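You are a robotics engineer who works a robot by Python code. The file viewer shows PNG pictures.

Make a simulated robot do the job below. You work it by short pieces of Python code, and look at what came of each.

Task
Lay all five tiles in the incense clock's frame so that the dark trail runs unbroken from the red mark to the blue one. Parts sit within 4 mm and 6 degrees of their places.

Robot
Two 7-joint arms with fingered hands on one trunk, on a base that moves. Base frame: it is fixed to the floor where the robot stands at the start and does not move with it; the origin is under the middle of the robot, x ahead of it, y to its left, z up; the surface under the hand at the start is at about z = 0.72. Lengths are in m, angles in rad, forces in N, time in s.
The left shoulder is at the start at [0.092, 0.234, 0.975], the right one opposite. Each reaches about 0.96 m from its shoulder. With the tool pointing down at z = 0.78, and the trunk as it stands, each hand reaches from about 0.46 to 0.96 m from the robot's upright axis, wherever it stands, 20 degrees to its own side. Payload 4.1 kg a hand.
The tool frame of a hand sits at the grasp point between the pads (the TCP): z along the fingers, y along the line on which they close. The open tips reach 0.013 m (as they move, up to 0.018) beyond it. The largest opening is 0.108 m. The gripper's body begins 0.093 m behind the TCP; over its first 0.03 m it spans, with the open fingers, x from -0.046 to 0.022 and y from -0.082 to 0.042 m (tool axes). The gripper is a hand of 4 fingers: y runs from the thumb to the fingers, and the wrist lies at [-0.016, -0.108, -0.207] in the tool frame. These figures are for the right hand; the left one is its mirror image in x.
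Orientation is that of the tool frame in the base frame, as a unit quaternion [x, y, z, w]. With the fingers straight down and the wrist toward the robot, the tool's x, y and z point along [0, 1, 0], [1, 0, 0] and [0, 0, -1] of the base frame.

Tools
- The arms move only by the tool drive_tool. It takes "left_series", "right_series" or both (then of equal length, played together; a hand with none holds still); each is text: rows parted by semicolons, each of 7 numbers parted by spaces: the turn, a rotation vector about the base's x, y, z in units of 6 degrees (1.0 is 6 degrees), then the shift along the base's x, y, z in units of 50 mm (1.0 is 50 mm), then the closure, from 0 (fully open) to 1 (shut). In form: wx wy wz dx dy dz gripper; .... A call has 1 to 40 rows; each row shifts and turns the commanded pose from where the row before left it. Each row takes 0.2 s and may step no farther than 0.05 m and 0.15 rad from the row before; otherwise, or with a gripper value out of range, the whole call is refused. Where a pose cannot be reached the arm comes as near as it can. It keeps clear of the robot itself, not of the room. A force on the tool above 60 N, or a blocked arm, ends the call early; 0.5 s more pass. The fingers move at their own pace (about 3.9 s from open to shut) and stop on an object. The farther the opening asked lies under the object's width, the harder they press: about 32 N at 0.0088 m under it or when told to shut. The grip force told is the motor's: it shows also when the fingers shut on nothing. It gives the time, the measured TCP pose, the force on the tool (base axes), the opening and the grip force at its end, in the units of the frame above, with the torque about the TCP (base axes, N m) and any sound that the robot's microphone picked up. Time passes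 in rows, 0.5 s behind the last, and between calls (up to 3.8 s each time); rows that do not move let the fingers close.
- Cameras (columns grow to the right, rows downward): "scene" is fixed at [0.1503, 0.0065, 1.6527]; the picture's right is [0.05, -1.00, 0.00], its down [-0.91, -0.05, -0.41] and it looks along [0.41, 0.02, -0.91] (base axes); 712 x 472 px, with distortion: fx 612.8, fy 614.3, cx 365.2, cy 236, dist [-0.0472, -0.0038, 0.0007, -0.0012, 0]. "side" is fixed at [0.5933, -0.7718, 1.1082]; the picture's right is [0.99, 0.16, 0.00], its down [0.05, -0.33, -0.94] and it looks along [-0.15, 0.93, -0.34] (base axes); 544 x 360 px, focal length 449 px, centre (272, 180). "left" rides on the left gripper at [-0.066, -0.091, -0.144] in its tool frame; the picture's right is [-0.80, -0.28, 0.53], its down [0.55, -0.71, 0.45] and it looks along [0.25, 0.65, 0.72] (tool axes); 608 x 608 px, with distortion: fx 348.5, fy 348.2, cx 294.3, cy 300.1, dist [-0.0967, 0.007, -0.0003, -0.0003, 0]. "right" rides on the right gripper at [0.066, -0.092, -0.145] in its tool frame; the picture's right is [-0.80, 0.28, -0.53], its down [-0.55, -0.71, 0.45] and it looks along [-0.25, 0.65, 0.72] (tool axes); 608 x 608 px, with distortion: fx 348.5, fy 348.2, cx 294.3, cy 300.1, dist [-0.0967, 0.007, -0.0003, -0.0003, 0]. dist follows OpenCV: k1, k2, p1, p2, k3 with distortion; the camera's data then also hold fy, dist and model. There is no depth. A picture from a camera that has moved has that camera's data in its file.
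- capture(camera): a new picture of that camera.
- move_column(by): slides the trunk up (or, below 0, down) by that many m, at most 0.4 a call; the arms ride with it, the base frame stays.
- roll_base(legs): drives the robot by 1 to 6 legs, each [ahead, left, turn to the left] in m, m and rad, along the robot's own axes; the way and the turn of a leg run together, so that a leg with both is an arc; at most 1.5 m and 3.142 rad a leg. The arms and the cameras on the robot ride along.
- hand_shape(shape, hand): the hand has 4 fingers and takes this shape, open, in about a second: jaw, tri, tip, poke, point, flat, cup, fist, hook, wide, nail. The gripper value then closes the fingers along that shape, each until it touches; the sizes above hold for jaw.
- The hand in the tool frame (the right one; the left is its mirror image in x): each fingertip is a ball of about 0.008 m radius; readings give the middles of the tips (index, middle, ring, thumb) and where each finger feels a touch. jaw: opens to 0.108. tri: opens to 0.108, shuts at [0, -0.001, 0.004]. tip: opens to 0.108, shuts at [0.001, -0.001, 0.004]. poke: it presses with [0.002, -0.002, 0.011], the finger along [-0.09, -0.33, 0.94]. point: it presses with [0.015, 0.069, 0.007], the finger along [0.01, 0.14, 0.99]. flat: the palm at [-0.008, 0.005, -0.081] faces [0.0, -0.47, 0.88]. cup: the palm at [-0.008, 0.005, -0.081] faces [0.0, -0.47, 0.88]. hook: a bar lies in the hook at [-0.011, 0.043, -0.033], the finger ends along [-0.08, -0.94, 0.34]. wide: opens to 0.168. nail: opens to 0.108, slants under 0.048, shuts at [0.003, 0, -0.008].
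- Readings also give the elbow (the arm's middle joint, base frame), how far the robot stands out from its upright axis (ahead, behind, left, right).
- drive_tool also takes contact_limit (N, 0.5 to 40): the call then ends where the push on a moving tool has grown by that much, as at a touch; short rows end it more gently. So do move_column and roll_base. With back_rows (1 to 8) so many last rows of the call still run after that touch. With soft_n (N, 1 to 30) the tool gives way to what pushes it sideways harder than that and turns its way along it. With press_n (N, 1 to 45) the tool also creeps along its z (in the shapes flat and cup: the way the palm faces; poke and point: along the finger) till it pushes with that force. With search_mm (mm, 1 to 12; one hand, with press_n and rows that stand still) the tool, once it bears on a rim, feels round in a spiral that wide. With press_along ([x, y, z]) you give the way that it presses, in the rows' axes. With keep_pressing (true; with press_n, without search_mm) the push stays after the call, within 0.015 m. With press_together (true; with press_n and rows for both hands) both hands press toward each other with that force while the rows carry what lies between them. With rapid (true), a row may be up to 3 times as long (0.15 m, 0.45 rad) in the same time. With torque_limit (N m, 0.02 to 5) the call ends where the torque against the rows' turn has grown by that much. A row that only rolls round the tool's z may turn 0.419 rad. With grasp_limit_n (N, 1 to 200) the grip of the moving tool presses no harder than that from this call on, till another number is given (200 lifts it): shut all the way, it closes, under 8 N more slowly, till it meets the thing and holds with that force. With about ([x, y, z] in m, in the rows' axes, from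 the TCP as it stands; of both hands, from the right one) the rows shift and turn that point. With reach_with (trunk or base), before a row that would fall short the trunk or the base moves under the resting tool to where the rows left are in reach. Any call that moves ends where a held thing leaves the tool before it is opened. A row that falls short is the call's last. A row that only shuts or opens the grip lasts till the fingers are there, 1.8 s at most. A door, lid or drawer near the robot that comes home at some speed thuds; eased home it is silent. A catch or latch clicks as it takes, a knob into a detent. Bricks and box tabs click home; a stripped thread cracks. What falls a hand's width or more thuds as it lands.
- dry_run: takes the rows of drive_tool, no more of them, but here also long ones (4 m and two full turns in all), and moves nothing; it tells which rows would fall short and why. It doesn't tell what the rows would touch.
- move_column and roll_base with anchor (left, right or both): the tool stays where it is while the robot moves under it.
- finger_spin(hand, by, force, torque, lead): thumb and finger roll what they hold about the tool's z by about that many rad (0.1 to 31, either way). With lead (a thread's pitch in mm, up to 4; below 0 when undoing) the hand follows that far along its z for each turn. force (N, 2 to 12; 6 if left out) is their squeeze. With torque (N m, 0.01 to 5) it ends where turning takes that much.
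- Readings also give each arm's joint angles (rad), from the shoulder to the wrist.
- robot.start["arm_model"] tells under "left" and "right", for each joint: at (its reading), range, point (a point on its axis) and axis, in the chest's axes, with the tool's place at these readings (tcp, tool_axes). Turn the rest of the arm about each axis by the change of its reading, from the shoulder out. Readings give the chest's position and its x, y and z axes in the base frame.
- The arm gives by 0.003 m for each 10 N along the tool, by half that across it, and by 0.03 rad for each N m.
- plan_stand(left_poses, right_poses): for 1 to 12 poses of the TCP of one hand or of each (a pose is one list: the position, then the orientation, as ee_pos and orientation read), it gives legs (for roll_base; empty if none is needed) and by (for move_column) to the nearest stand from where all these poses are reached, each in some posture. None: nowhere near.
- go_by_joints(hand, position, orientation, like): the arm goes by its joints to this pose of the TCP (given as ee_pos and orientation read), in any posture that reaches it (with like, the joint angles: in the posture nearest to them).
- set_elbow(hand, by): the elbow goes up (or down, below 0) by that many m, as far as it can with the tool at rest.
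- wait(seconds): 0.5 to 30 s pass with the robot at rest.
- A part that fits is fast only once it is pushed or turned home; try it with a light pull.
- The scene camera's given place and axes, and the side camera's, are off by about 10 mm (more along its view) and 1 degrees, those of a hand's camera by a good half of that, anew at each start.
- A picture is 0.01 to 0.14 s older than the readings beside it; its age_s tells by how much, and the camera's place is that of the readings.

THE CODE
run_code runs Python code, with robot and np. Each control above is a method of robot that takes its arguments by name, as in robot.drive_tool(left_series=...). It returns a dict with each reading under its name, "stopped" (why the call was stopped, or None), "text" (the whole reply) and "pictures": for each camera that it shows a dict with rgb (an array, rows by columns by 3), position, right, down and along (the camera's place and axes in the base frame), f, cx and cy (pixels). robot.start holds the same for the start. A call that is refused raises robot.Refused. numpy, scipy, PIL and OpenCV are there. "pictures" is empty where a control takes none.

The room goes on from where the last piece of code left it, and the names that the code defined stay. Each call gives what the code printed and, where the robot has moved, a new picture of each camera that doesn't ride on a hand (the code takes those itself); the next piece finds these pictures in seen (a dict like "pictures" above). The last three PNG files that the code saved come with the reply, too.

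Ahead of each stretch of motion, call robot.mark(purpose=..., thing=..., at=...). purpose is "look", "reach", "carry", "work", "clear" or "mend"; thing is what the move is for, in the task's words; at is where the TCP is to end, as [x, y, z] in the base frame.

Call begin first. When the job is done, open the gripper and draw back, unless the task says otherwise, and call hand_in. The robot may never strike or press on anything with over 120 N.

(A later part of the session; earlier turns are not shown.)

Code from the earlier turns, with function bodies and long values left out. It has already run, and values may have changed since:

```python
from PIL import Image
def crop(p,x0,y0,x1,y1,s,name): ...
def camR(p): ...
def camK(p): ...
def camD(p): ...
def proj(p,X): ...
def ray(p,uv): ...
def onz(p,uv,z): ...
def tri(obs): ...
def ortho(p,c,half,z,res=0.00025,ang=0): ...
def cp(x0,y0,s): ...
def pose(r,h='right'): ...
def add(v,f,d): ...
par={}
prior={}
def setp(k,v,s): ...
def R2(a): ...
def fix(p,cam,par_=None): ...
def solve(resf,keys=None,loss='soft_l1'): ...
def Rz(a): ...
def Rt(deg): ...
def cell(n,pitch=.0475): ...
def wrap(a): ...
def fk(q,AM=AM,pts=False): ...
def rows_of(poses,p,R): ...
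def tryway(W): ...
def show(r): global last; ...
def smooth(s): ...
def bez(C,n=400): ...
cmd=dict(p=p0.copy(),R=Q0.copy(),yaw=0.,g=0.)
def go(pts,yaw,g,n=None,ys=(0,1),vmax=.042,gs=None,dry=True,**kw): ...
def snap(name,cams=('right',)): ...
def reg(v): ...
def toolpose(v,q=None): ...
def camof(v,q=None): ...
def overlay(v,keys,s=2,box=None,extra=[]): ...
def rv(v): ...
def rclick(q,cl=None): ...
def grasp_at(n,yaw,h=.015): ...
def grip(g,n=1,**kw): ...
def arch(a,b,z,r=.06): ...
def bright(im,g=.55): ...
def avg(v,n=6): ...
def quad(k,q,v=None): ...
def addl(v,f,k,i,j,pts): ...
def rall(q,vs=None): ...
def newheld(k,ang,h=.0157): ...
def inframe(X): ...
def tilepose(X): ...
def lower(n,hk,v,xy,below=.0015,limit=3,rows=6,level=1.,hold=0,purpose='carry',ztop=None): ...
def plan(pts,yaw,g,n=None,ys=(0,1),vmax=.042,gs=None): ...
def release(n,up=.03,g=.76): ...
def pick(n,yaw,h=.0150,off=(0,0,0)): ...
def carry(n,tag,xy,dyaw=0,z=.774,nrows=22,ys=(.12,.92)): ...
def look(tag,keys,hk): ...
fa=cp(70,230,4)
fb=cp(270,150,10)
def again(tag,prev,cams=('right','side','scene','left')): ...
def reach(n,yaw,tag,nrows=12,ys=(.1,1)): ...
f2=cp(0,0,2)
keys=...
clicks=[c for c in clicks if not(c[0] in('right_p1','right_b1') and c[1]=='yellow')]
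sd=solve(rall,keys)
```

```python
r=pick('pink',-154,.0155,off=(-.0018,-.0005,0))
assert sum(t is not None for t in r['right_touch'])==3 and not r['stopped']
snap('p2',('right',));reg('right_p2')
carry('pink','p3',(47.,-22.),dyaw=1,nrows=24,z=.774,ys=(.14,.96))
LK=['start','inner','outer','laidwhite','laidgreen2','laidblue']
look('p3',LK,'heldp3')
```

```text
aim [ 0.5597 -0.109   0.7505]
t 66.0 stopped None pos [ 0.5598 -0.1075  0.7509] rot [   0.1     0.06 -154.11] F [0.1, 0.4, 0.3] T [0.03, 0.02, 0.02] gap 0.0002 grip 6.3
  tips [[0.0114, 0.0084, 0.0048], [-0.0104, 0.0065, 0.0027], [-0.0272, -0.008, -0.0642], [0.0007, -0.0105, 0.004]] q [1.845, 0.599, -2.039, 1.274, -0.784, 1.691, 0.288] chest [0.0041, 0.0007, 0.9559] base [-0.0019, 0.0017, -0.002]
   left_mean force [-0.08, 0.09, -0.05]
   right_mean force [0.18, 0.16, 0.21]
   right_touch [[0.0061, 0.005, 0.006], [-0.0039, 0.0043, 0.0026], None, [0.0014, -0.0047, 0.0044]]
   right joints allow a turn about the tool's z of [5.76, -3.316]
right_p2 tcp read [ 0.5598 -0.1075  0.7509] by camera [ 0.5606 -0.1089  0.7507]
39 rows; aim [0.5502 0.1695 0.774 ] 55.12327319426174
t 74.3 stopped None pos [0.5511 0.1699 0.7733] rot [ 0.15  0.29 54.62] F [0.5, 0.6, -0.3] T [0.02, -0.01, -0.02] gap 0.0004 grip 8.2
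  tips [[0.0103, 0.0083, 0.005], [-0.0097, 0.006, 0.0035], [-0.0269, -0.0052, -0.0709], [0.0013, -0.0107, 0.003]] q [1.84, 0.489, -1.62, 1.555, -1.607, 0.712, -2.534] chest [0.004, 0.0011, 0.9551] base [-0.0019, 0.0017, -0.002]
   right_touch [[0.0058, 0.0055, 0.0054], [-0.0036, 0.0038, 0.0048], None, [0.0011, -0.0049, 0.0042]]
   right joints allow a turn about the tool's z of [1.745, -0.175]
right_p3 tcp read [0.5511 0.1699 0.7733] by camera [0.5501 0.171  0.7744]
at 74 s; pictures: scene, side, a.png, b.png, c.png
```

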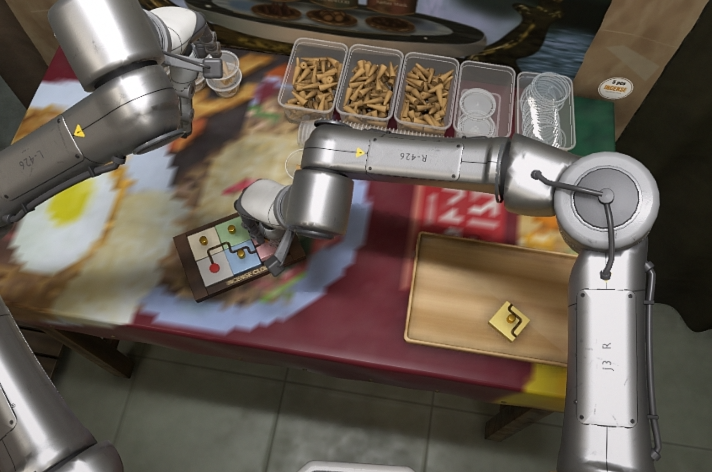

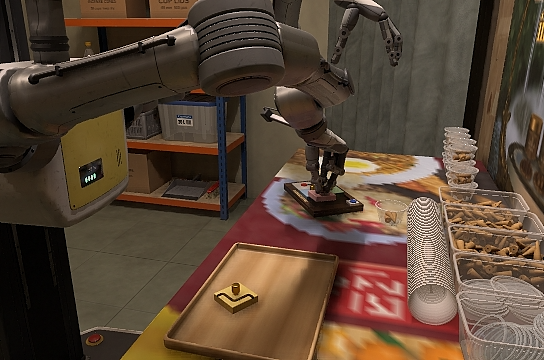

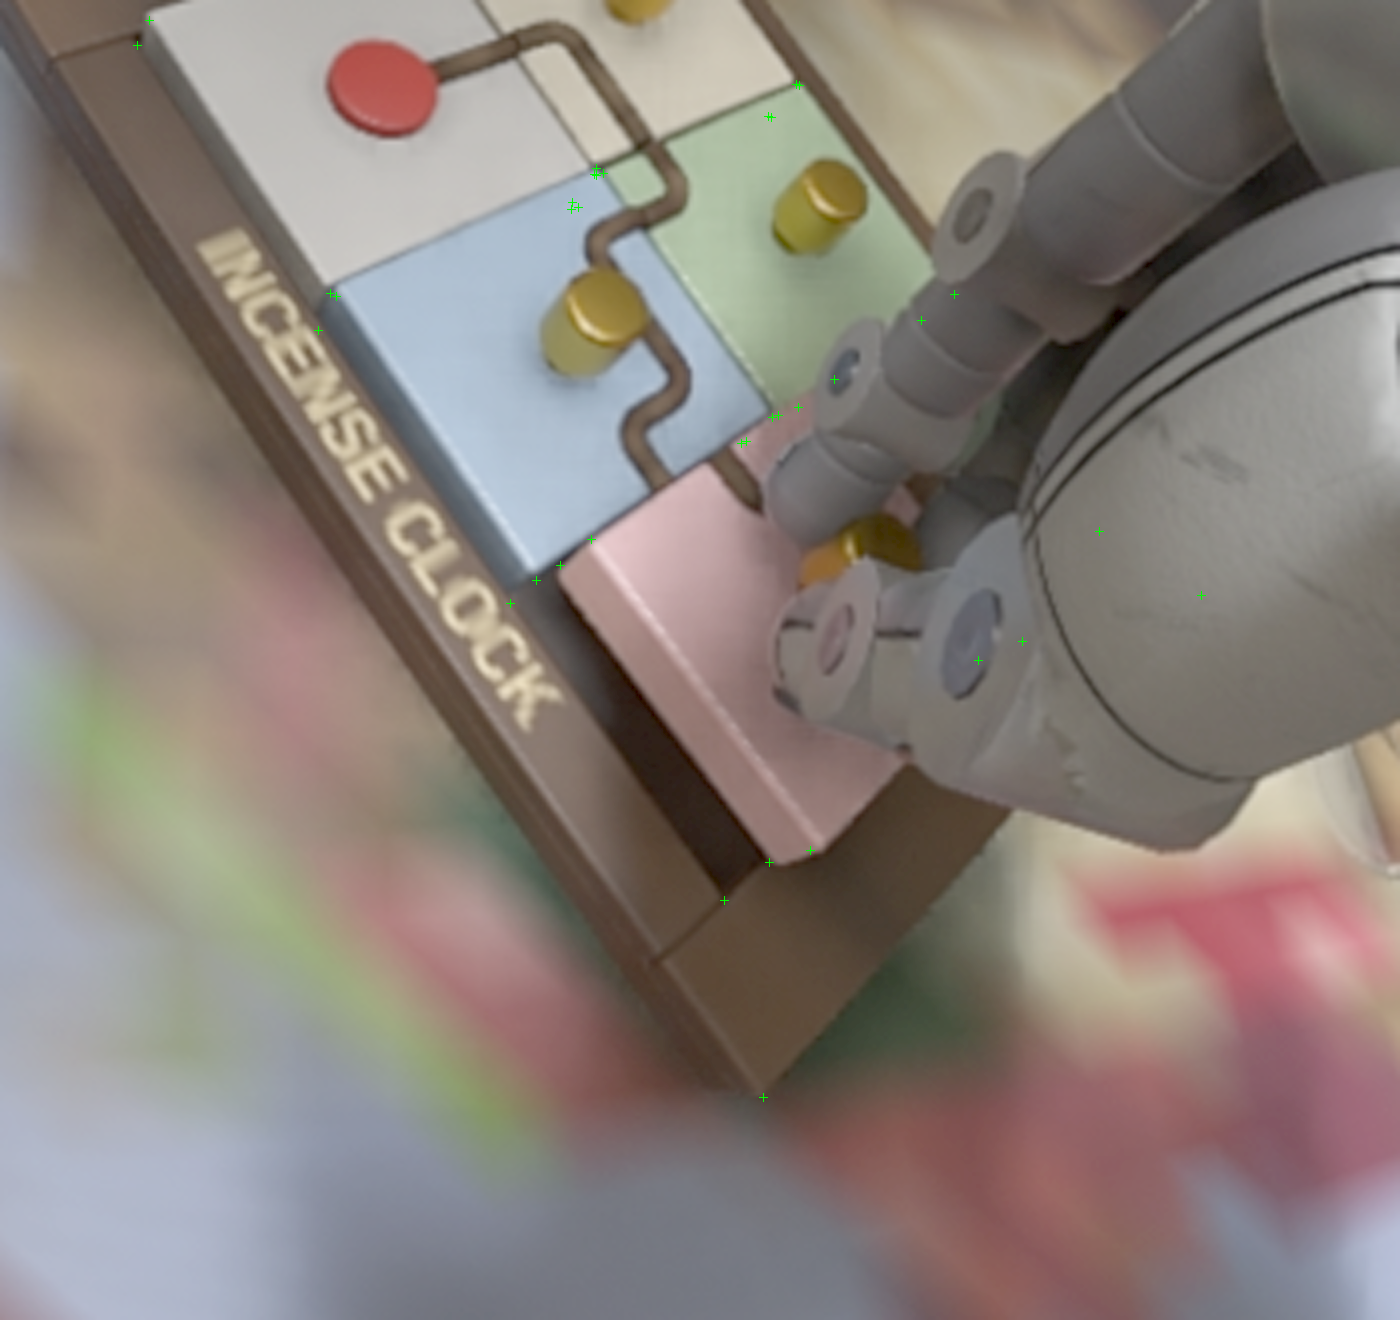

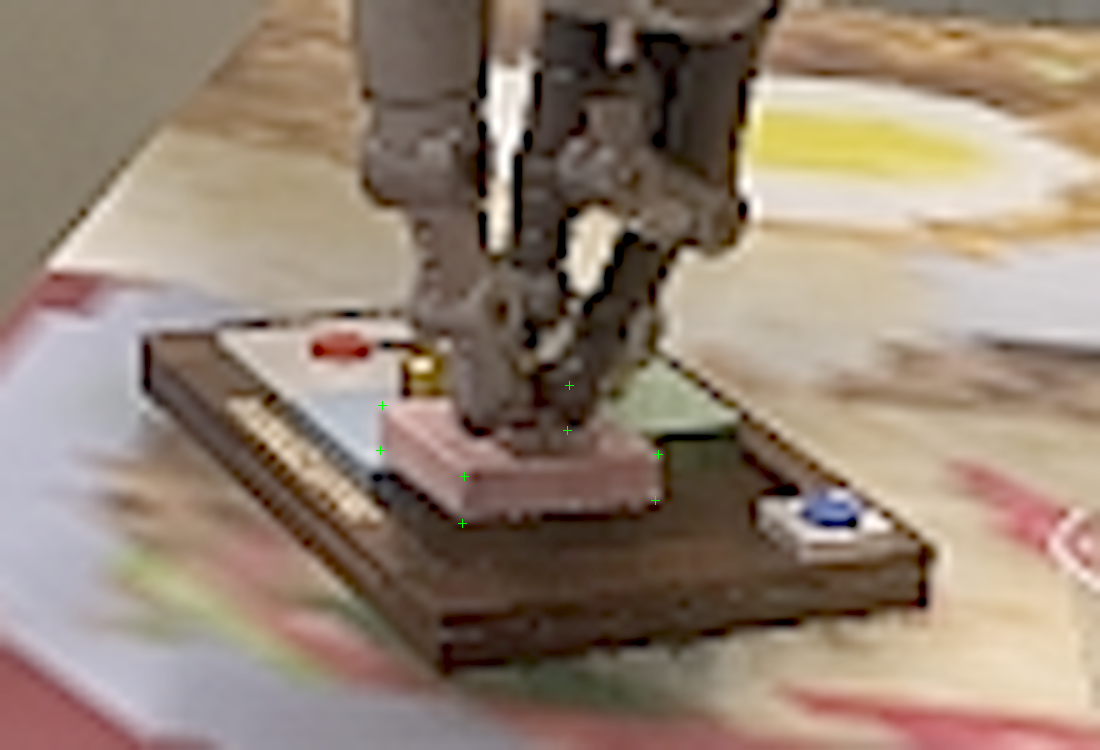

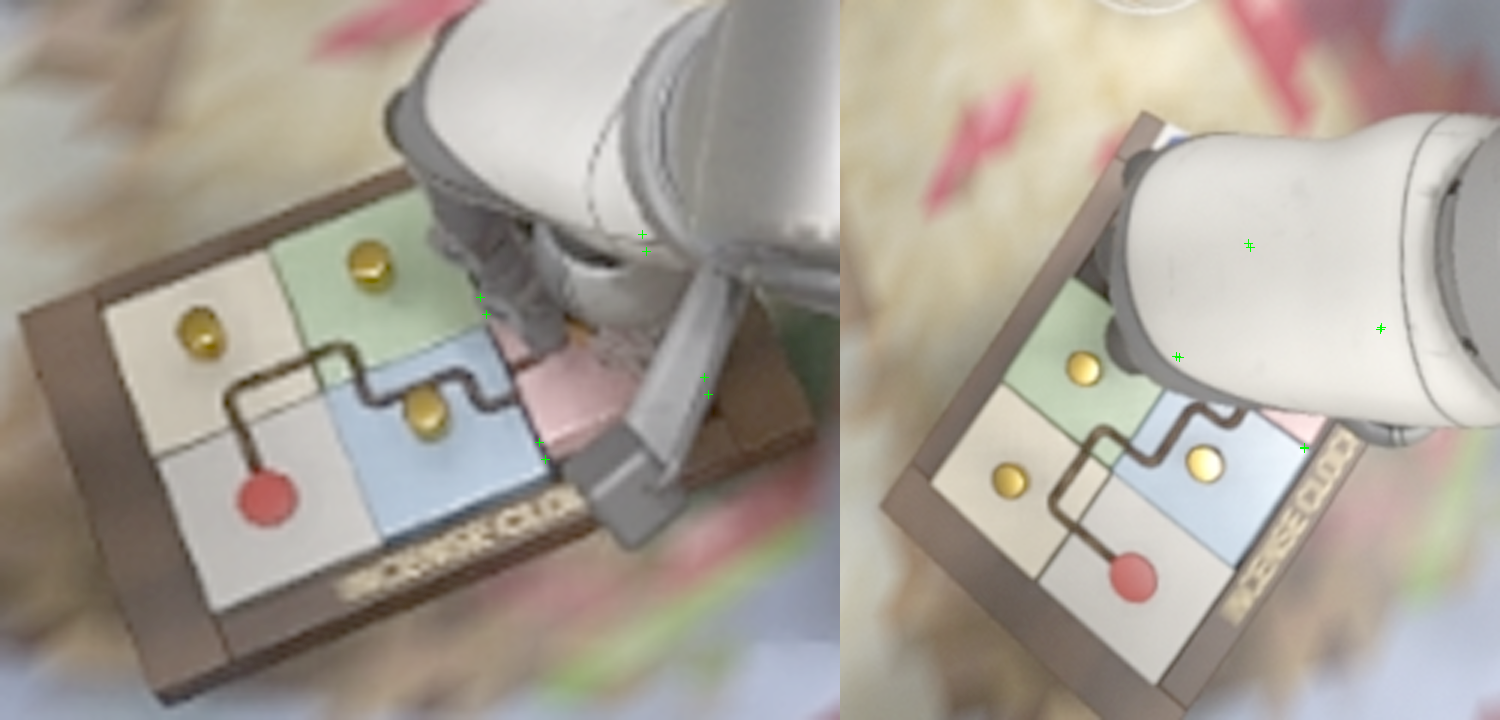

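```python
prior['heldp3'][1][4:]=.05
add('right_p3',fa,dict(heldp3=[None,(590,541),(824,852),None,None,(557,573),(776,867)],laidblue=[(773,410),(593,168),(332,289),(533,577)],start=[None,None,(148,13),(328,286)],laidwhite=[None,(799,80)],inner=[None,None,(137,37),(727,896)],outer=[None,None,None,(763,1096)]))
addl('right_p3',fa,'heldp3',0,1,[(808,393)]);addl('right_p3',fa,'heldp3',2,3,[(905,763)]);addl('right_p3',fa,'outer',0,3,[(1008,818)])
add('side_p3',fb,dict(heldp3=[None,(384,406),(470,473),(661,461),None,None,(468,518),(659,504)]))
keys=['heldp3','v_right_p3','laidblue','v_right_b6']
sd=solve(lambda q:rall(q,['right_p3','side_p3','right_b6']),keys)
for k in keys: print(k,par[k],sd[k])
X=inframe(quad('heldp3',par,'right_p3'));print(X.round(1),X.mean(0));print(inframe(quad('laidblue',par))[:4].round(1))
print(inframe(onz(camof('right_p3'),[fa(727,896),fa(762,862),fa(660,959)],par['zf'][0])))
print((rall(par,['right_p3'])*.4).round(1),(rall(par,['side_p3'])*.4).round(1))
Image.fromarray(bright(overlay('right_p3',['laidblue','inner','heldp3'],9,(180,310,320,480)))).save('a.png')
```

```text
heldp3 [ 0.001   0.0009  0.0151 -0.4471  0.0032  0.0528] [0.0001 0.0002 0.0004 0.0064 0.0121 0.0136]
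v_right_p3 [ 0.0005 -0.0003 -0.0011 -0.0002  0.0006  0.0016] [0.0002 0.0002 0.0002 0.0024 0.0025 0.0015]
laidblue [ 0.5264  0.2126 -1.0644] [0.0001 0.0001 0.0032]
v_right_b6 [-0.0004 -0.0001  0.0002 -0.0011  0.0021 -0.0021] [0.0002 0.0001 0.0002 0.0018 0.0026 0.0012]
[[ 23.5   1.3 755.7]
 [ 24.2 -45.1 758.3]
 [ 70.7 -44.4 759.2]
 [ 70.1   2.  756.6]
 [ 23.8   0.7 744.8]
 [ 24.4 -45.7 747.4]
 [ 70.9 -45.  748.3]
 [ 70.3   1.4 745.7]] [ 47.2193 -21.8401 752.0141]
[[ 22.1   0.1 742.8]
 [-24.5  -0.5 742.8]
 [-23.8 -47.  742.8]
 [ 22.7 -46.4 742.8]]
[[ 71.6782 -47.5777 736.5984]
 [ 71.6504 -40.7169 736.5984]
 [ 71.5669 -59.7677 736.5984]]
[ 0.3  0.6 -0.6 -0.4  0.3 -0.   0.4 -0.  -0.3  0.3  0.3  0.1  0.1  0.   0.3 -0.4 -0.1 -0.2  0.3  0.1 -0.3 -0.3 -0.4  0.3 -0.8  0.3 -0.1 -0.2  0.   0.3  0.2] [-0.4  0.  -0.3 -0.  -0.2 -0.2 -0.5  0.2 -0.5  0.2]
at 74 s; pictures: a.png
```

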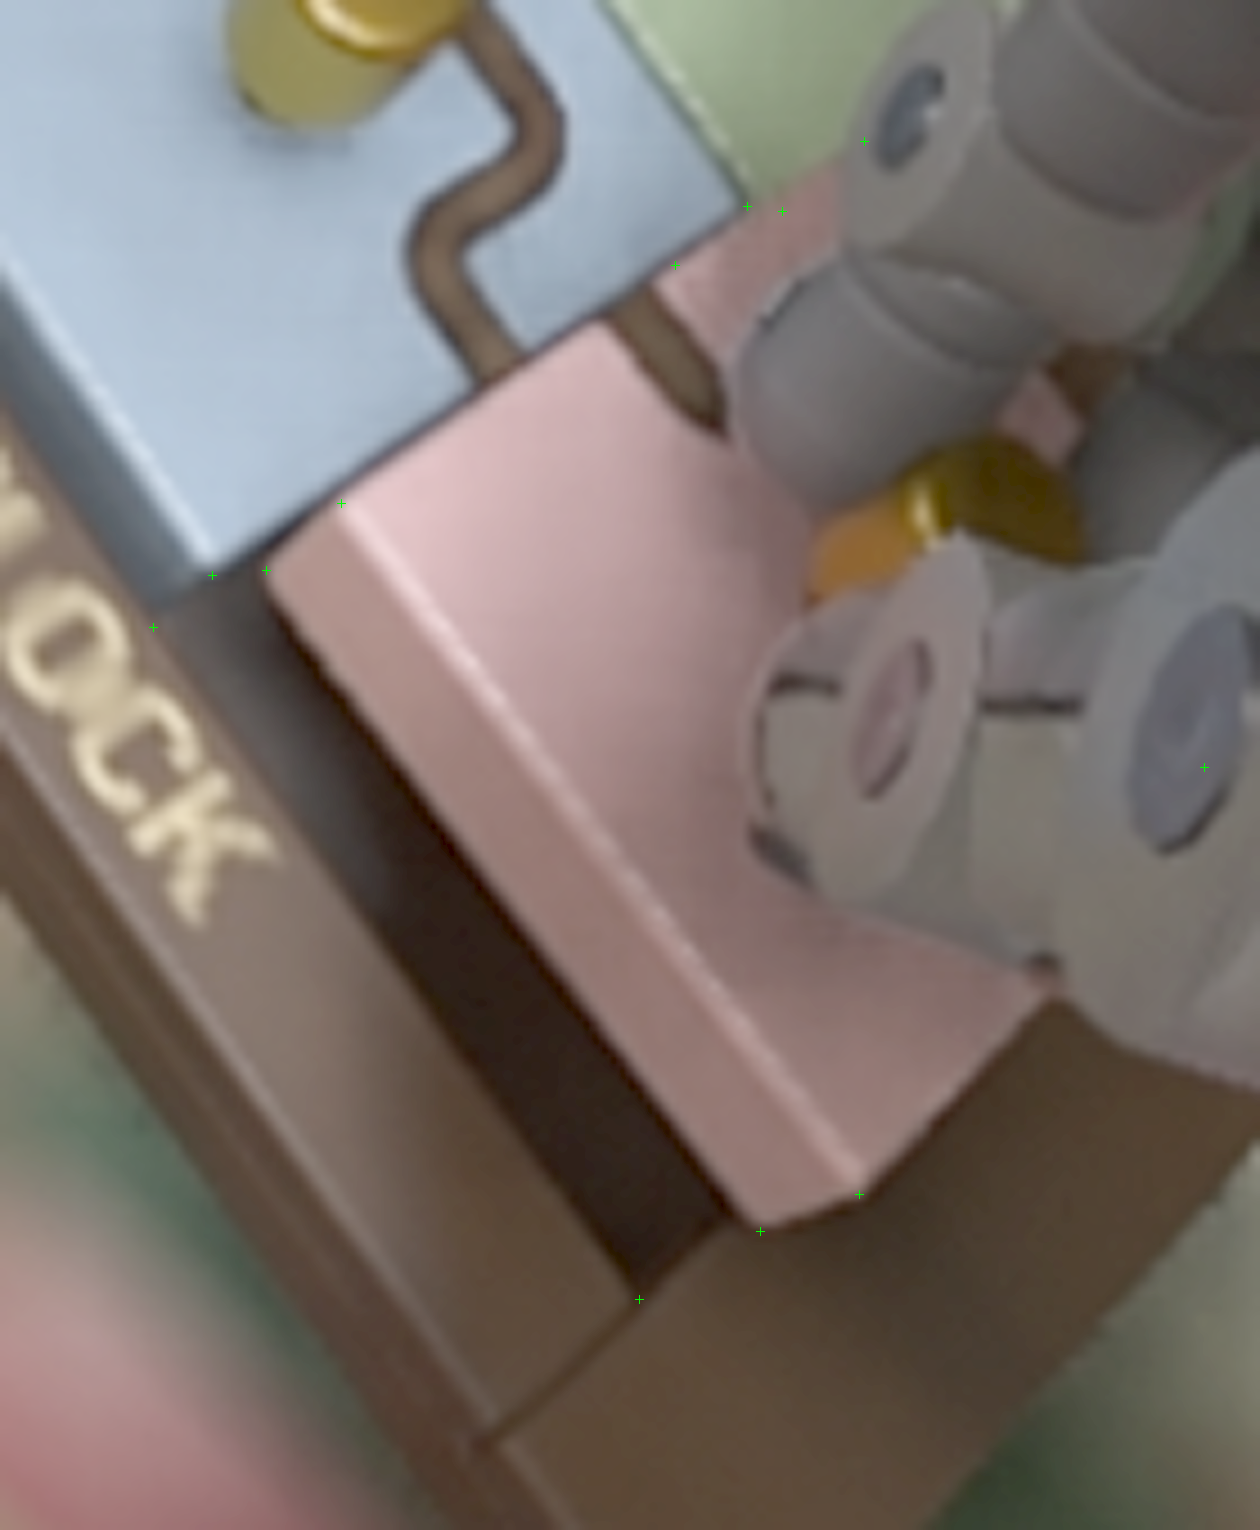

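```python
r=lower('pink','heldp3','right_p3',(46.9,-22.4),level=.7,rows=6,limit=4,ztop=.7447)
again('p4','p3');look('p4',LK,'heldp4')
```

```text
shift [ -1.2459  -0.6237 -12.7825] turn [ 1.7579 -1.6113 -0.8048]
aim [0.549  0.1689 0.7612]
t 76.0 stopped None pos [0.5492 0.1689 0.7601] rot [-0.13 -2.21 54.  ] F [-0.3, -0.3, 0.1] T [-0.01, -0.03, 0.0] gap 0.0004 grip 8.0
  tips [[0.0103, 0.0083, 0.005], [-0.0097, 0.006, 0.0035], [-0.0269, -0.0052, -0.0709], [0.0013, -0.0107, 0.003]] q [1.841, 0.494, -1.651, 1.6, -1.712, 0.658, -2.421] chest [0.0041, 0.0014, 0.9538] base [-0.0019, 0.0017, -0.002]
   right_touch [[0.0063, 0.0051, 0.0052], [-0.0044, 0.0036, 0.0037], None, [0.0013, -0.0048, 0.0038]]
   right joints allow a turn about the tool's z of [1.92, -0.175]
right_p4 tcp read [0.5492 0.1689 0.7601] by camera [0.5502 0.1676 0.7594]
at 76 s; pictures: scene, side, a.png, b.png, c.png
```

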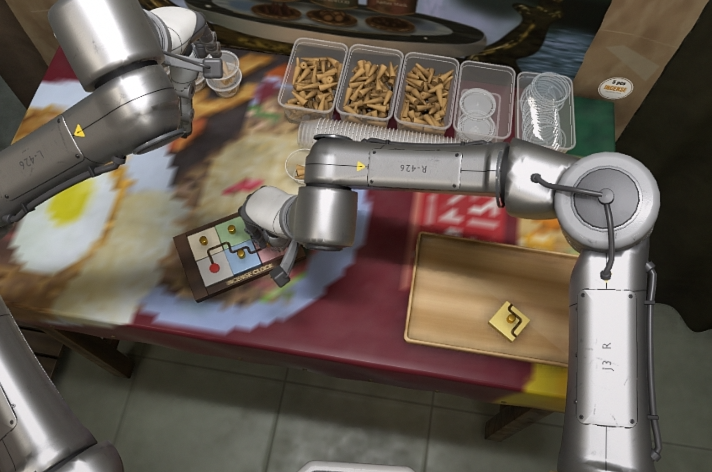

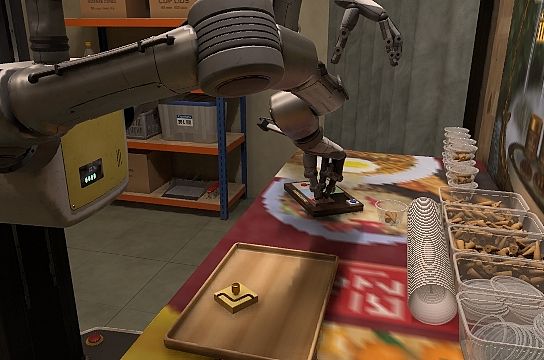

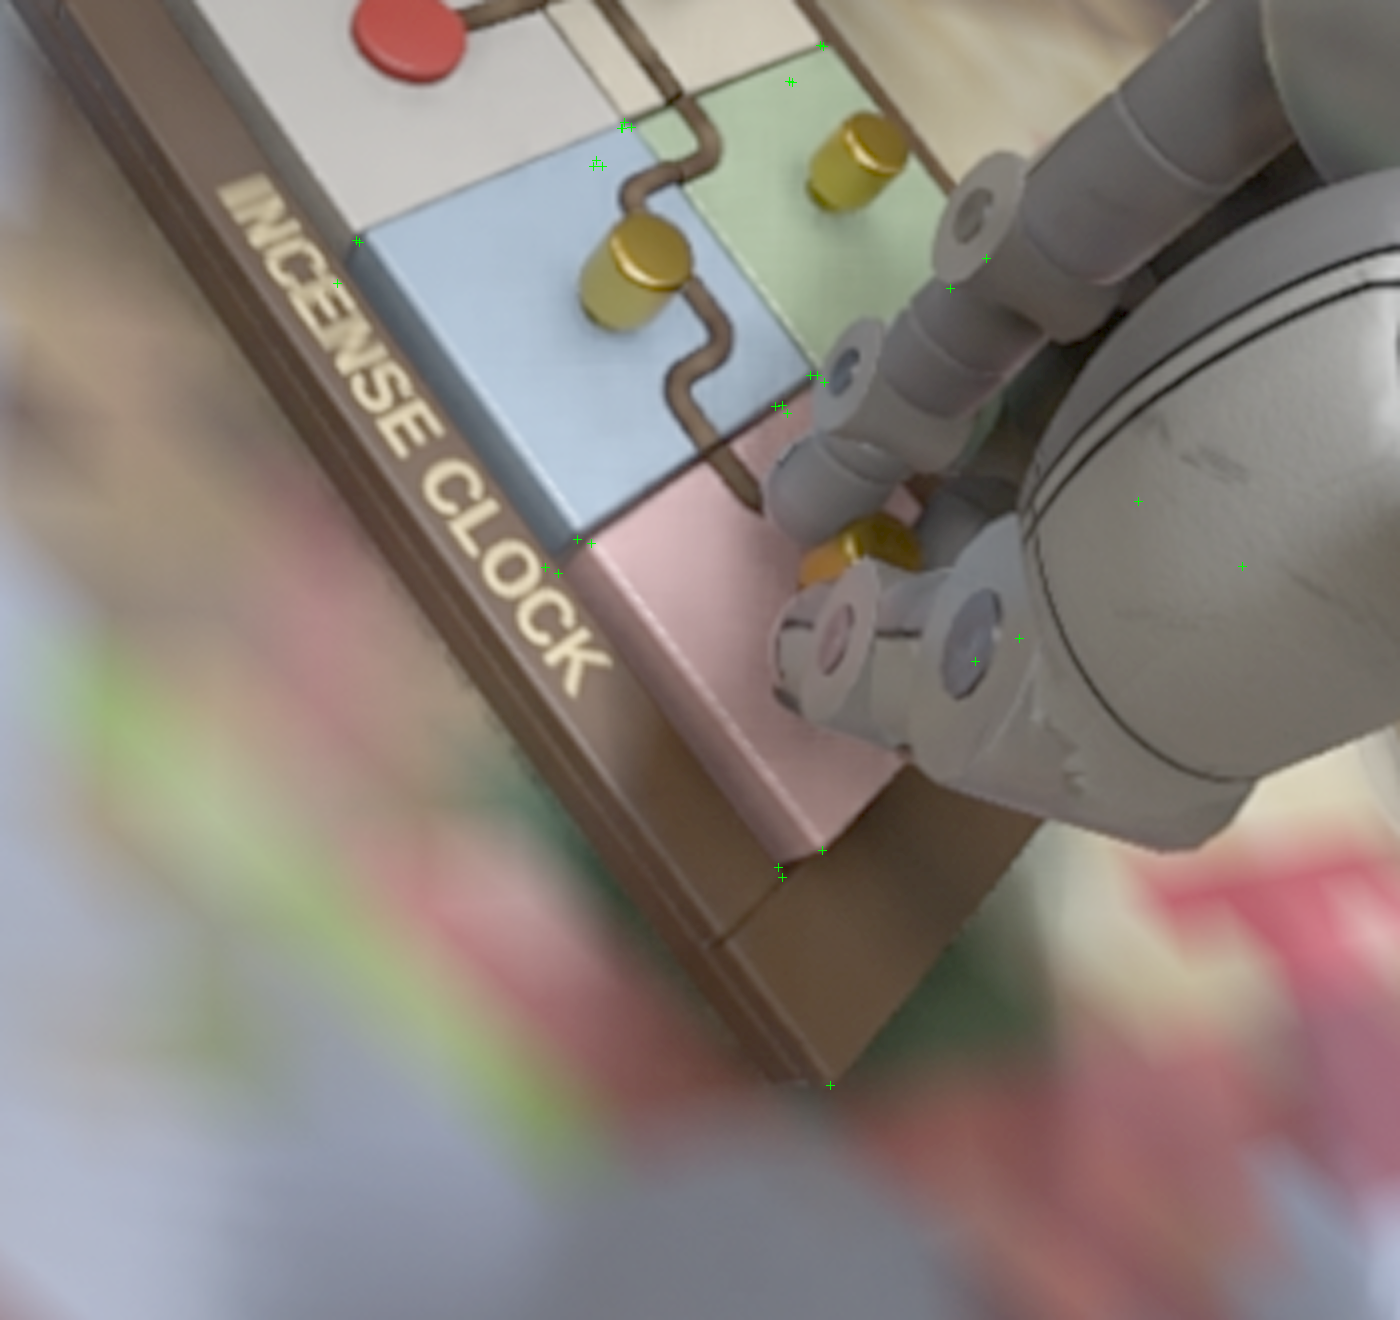

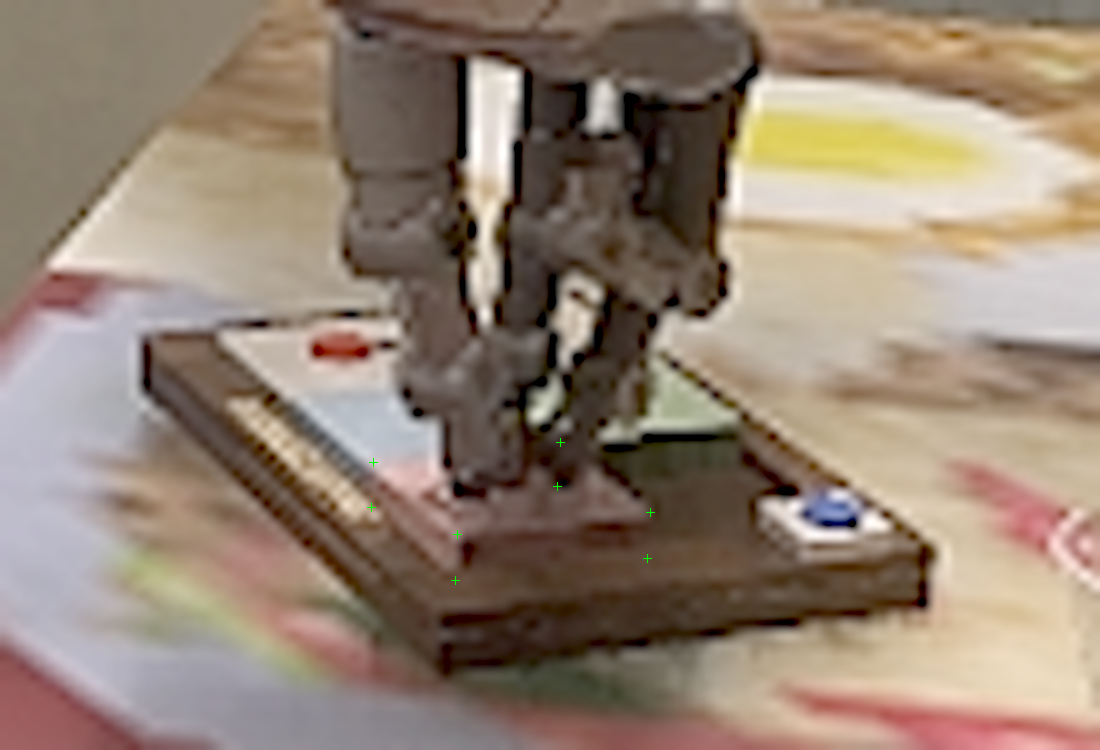

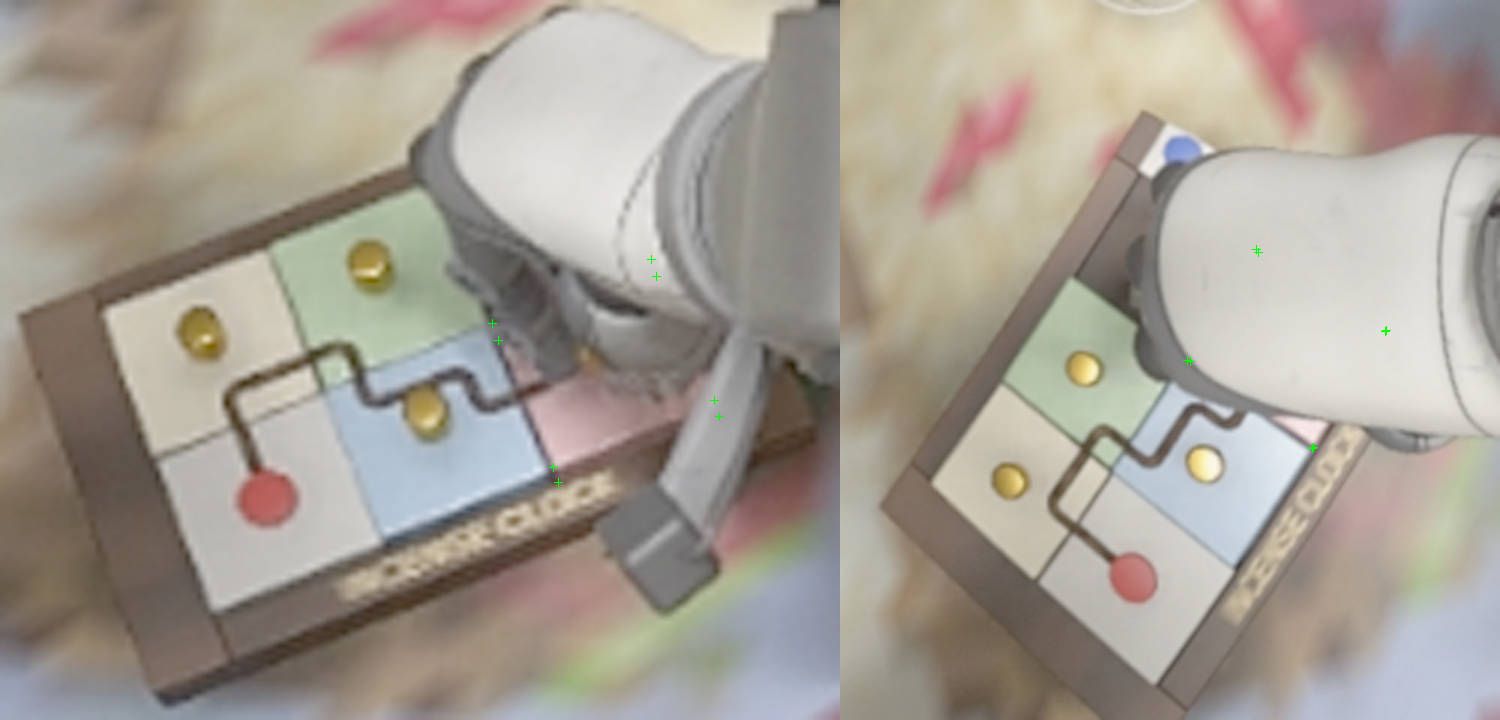

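```python
add('right_p4',fa,dict(heldp3=[None,(590,541),(824,852)],laidblue=[(815,370),(622,122),(359,235),(579,537)],laidwhite=[None,(825,41)],inner=[None,None,None,(788,872)],outer=[None,None,None,(832,1083)]))
addl('right_p4',fa,'outer',0,3,[(1040,824)])
add('side_p4',fb,dict(heldp3=[None,None,(463,536),(654,516)]))
sd=solve(lambda q:rall(q,['right_p3','side_p3','right_p4','side_p4']),['heldp3','v_right_p3','v_right_p4'])
X=inframe(quad('heldp3',par,'right_p4'));print(X.round(1),X.mean(0))
assert np.abs(X.mean(0)[:2]-[46.9,-22.4]).max()<1.5
r=lower('pink','heldp3','right_p4',(47.0,-23.8),level=0,rows=4,limit=4,below=.0005)
again('p5','p3');look('p5',LK,'heldp5')
```

```text
[[ 24.4   0.1 743.2]
 [ 24.5 -46.4 744.1]
 [ 71.  -46.3 744.5]
 [ 70.9   0.2 743.6]
 [ 24.5  -0.1 732.3]
 [ 24.6 -46.6 733.2]
 [ 71.1 -46.5 733.6]
 [ 71.    0.  732.7]] [ 47.7636 -23.1934 738.3989]
shift [-0.9064  0.3779 -1.6219] turn [ 0.     -0.     -0.1795]
aim [0.5481 0.1693 0.7596]
t 77.3 stopped None pos [0.5474 0.1695 0.7584] rot [-0.13 -2.21 54.  ] F [0.5, -0.6, -0.7] T [-0.01, -0.02, -0.03] gap 0.0004 grip 8.3
  tips [[0.0103, 0.0083, 0.005], [-0.0097, 0.006, 0.0035], [-0.0269, -0.0052, -0.0709], [0.0013, -0.0107, 0.003]] q [1.843, 0.49, -1.651, 1.6, -1.716, 0.658, -2.416] chest [0.0041, 0.0014, 0.9538] base [-0.0019, 0.0017, -0.002]
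   right_touch [[0.0059, 0.005, 0.0053], [-0.0038, 0.0038, 0.0036], None, [0.001, -0.005, 0.0035]]
   right joints allow a turn about the tool's z of [1.92, -0.175]
right_p5 tcp read [0.5474 0.1695 0.7584] by camera [0.5488 0.1696 0.7587]
at 77 s; pictures: scene, side, a.png, b.png, c.png
```

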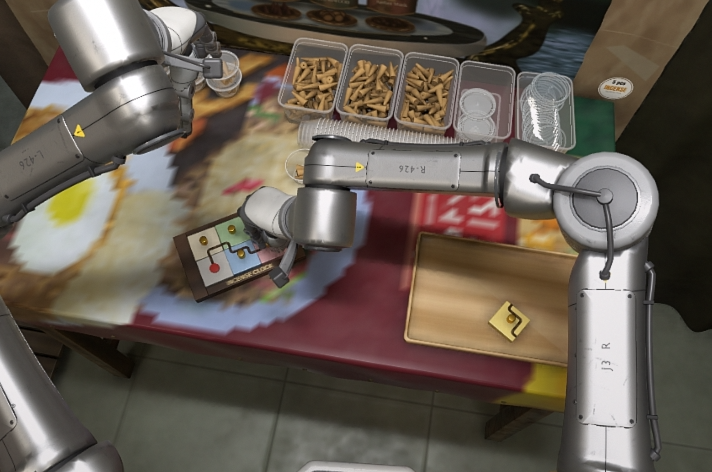

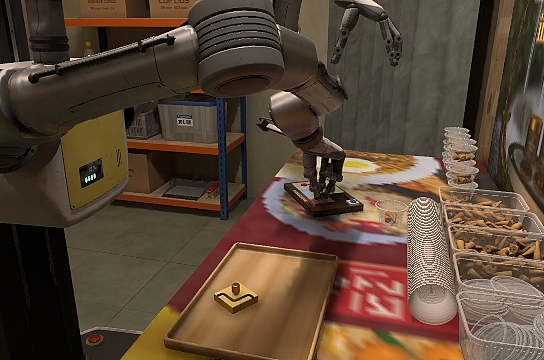

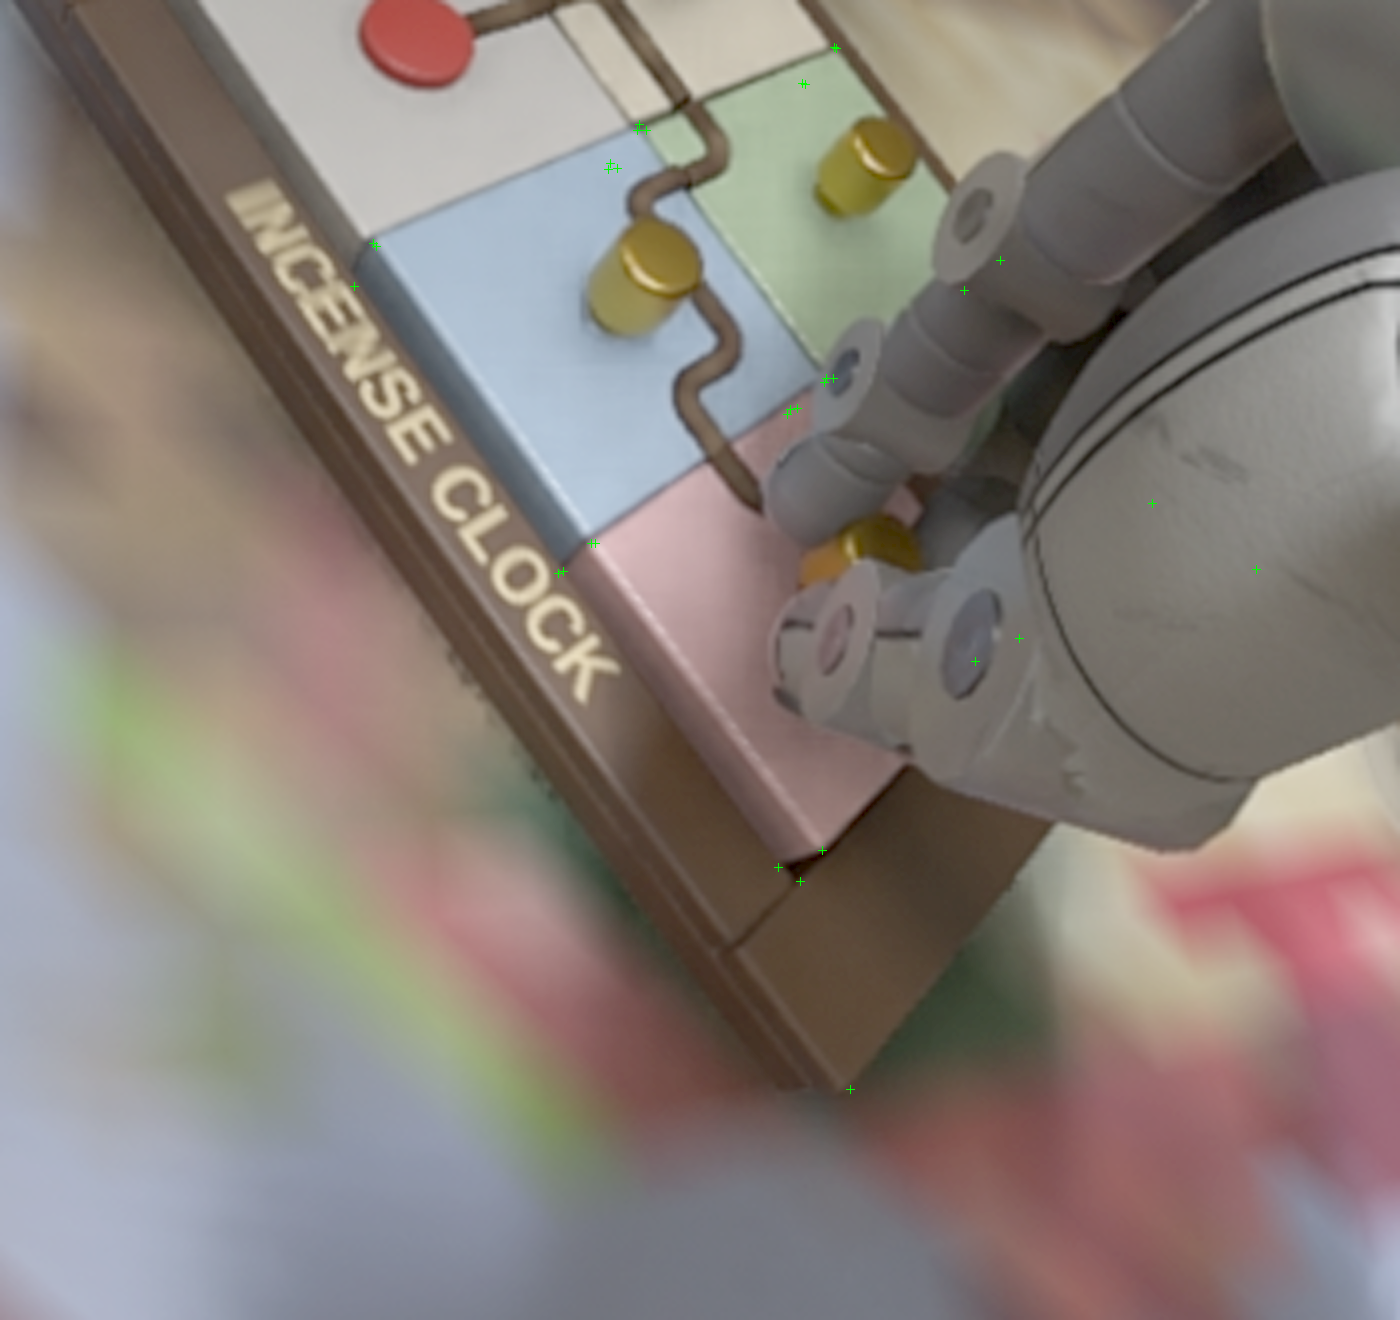

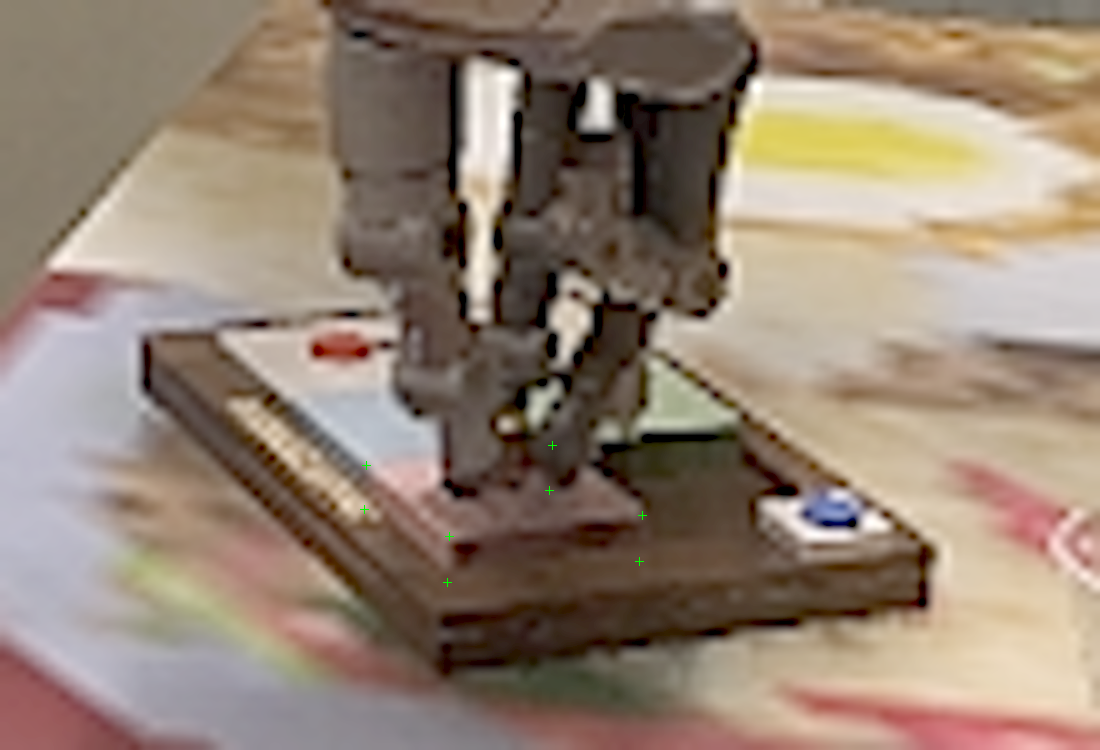

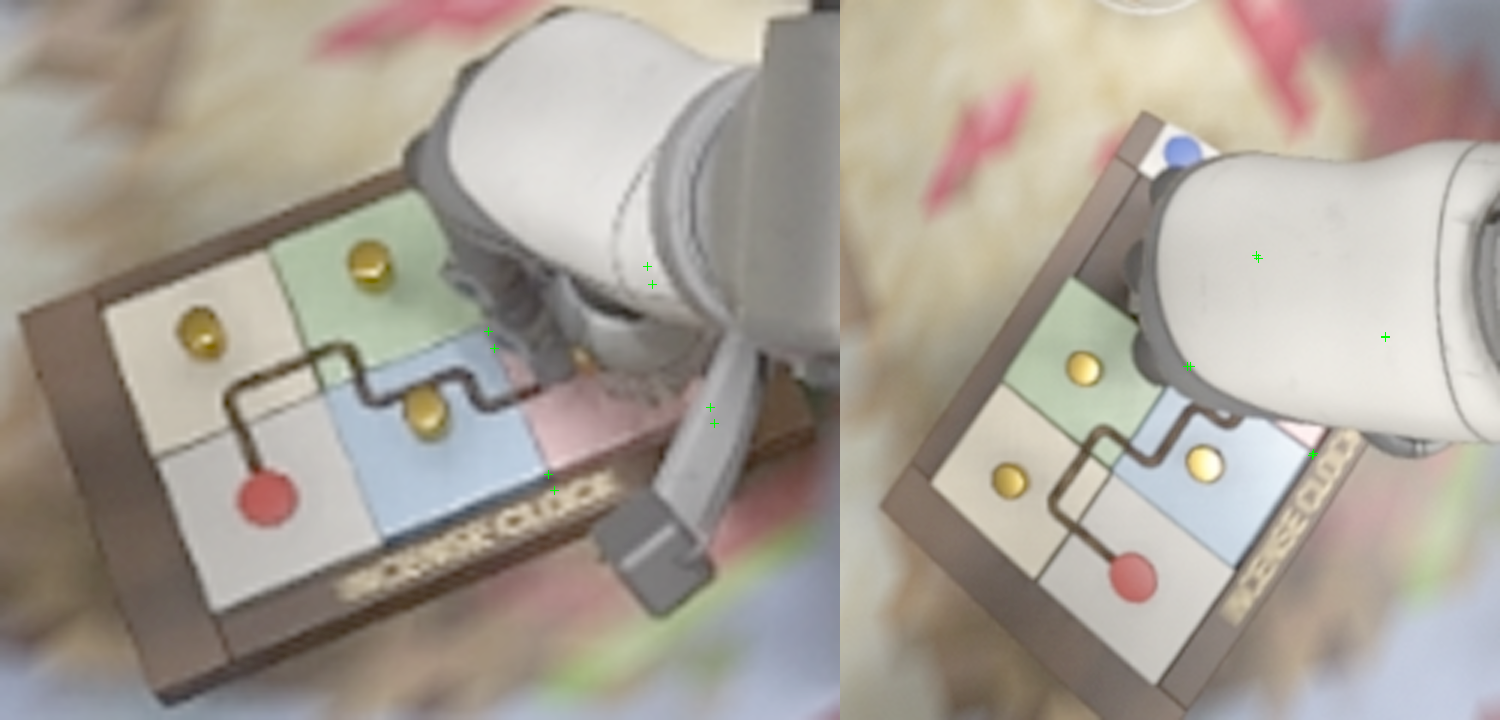

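```python
release('pink',g=.84)
snap('p6',('right','side'));reg('right_p6')
Image.fromarray(bright(overlay('right_p6',LK,4,(70,230,420,560)))).save('c.png')
reach('yellow',33,'y1',nrows=13)
```

```text
aim [0.5481 0.1693 0.7896]
t 79.6 stopped None pos [0.5478 0.1703 0.7879] rot [-0.13 -2.21 54.  ] F [-0.1, 0.0, 0.3] T [0.0, -0.02, 0.01] gap 0.0169 grip 0.0
  tips [[0.0099, 0.0163, 0.0037], [-0.01, 0.0158, 0.005], [-0.027, -0.008, -0.0602], [-0.0005, -0.0178, 0.0036]] q [1.871, 0.513, -1.62, 1.597, -1.649, 0.691, -2.466] chest [0.0039, 0.0014, 0.9538] base [-0.0019, 0.0017, -0.002]
   right joints allow a turn about the tool's z of [1.745, -0.175]
right_p6 tcp read [0.5478 0.1703 0.7879] by camera [0.5489 0.1701 0.7886]
14 rows; aim [ 0.4494 -0.2182  0.782 ] 33
t 82.9 stopped None pos [ 0.449  -0.2169  0.7811] rot [ 0.31 -0.09 32.87] F [0.1, 0.6, -0.4] T [0.04, 0.02, -0.03] gap 0.0289 grip 0.1
  tips [[0.0101, 0.0228, 0.0037], [-0.0102, 0.0227, 0.0052], [-0.027, -0.008, -0.0602], [-0.0011, -0.0232, 0.003]] q [1.824, 1.587, -1.834, 2.339, -1.791, 0.689, -2.459] chest [0.0039, 0.0004, 0.9556] base [-0.0019, 0.0017, -0.002]
   right joints allow a turn about the tool's z of [5.934, -0.175]
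right_y1 tcp read [ 0.449  -0.2169  0.7811] by camera [ 0.4496 -0.219   0.7819]
at 83 s; pictures: scene, side, c.png, a.png, b.png
```

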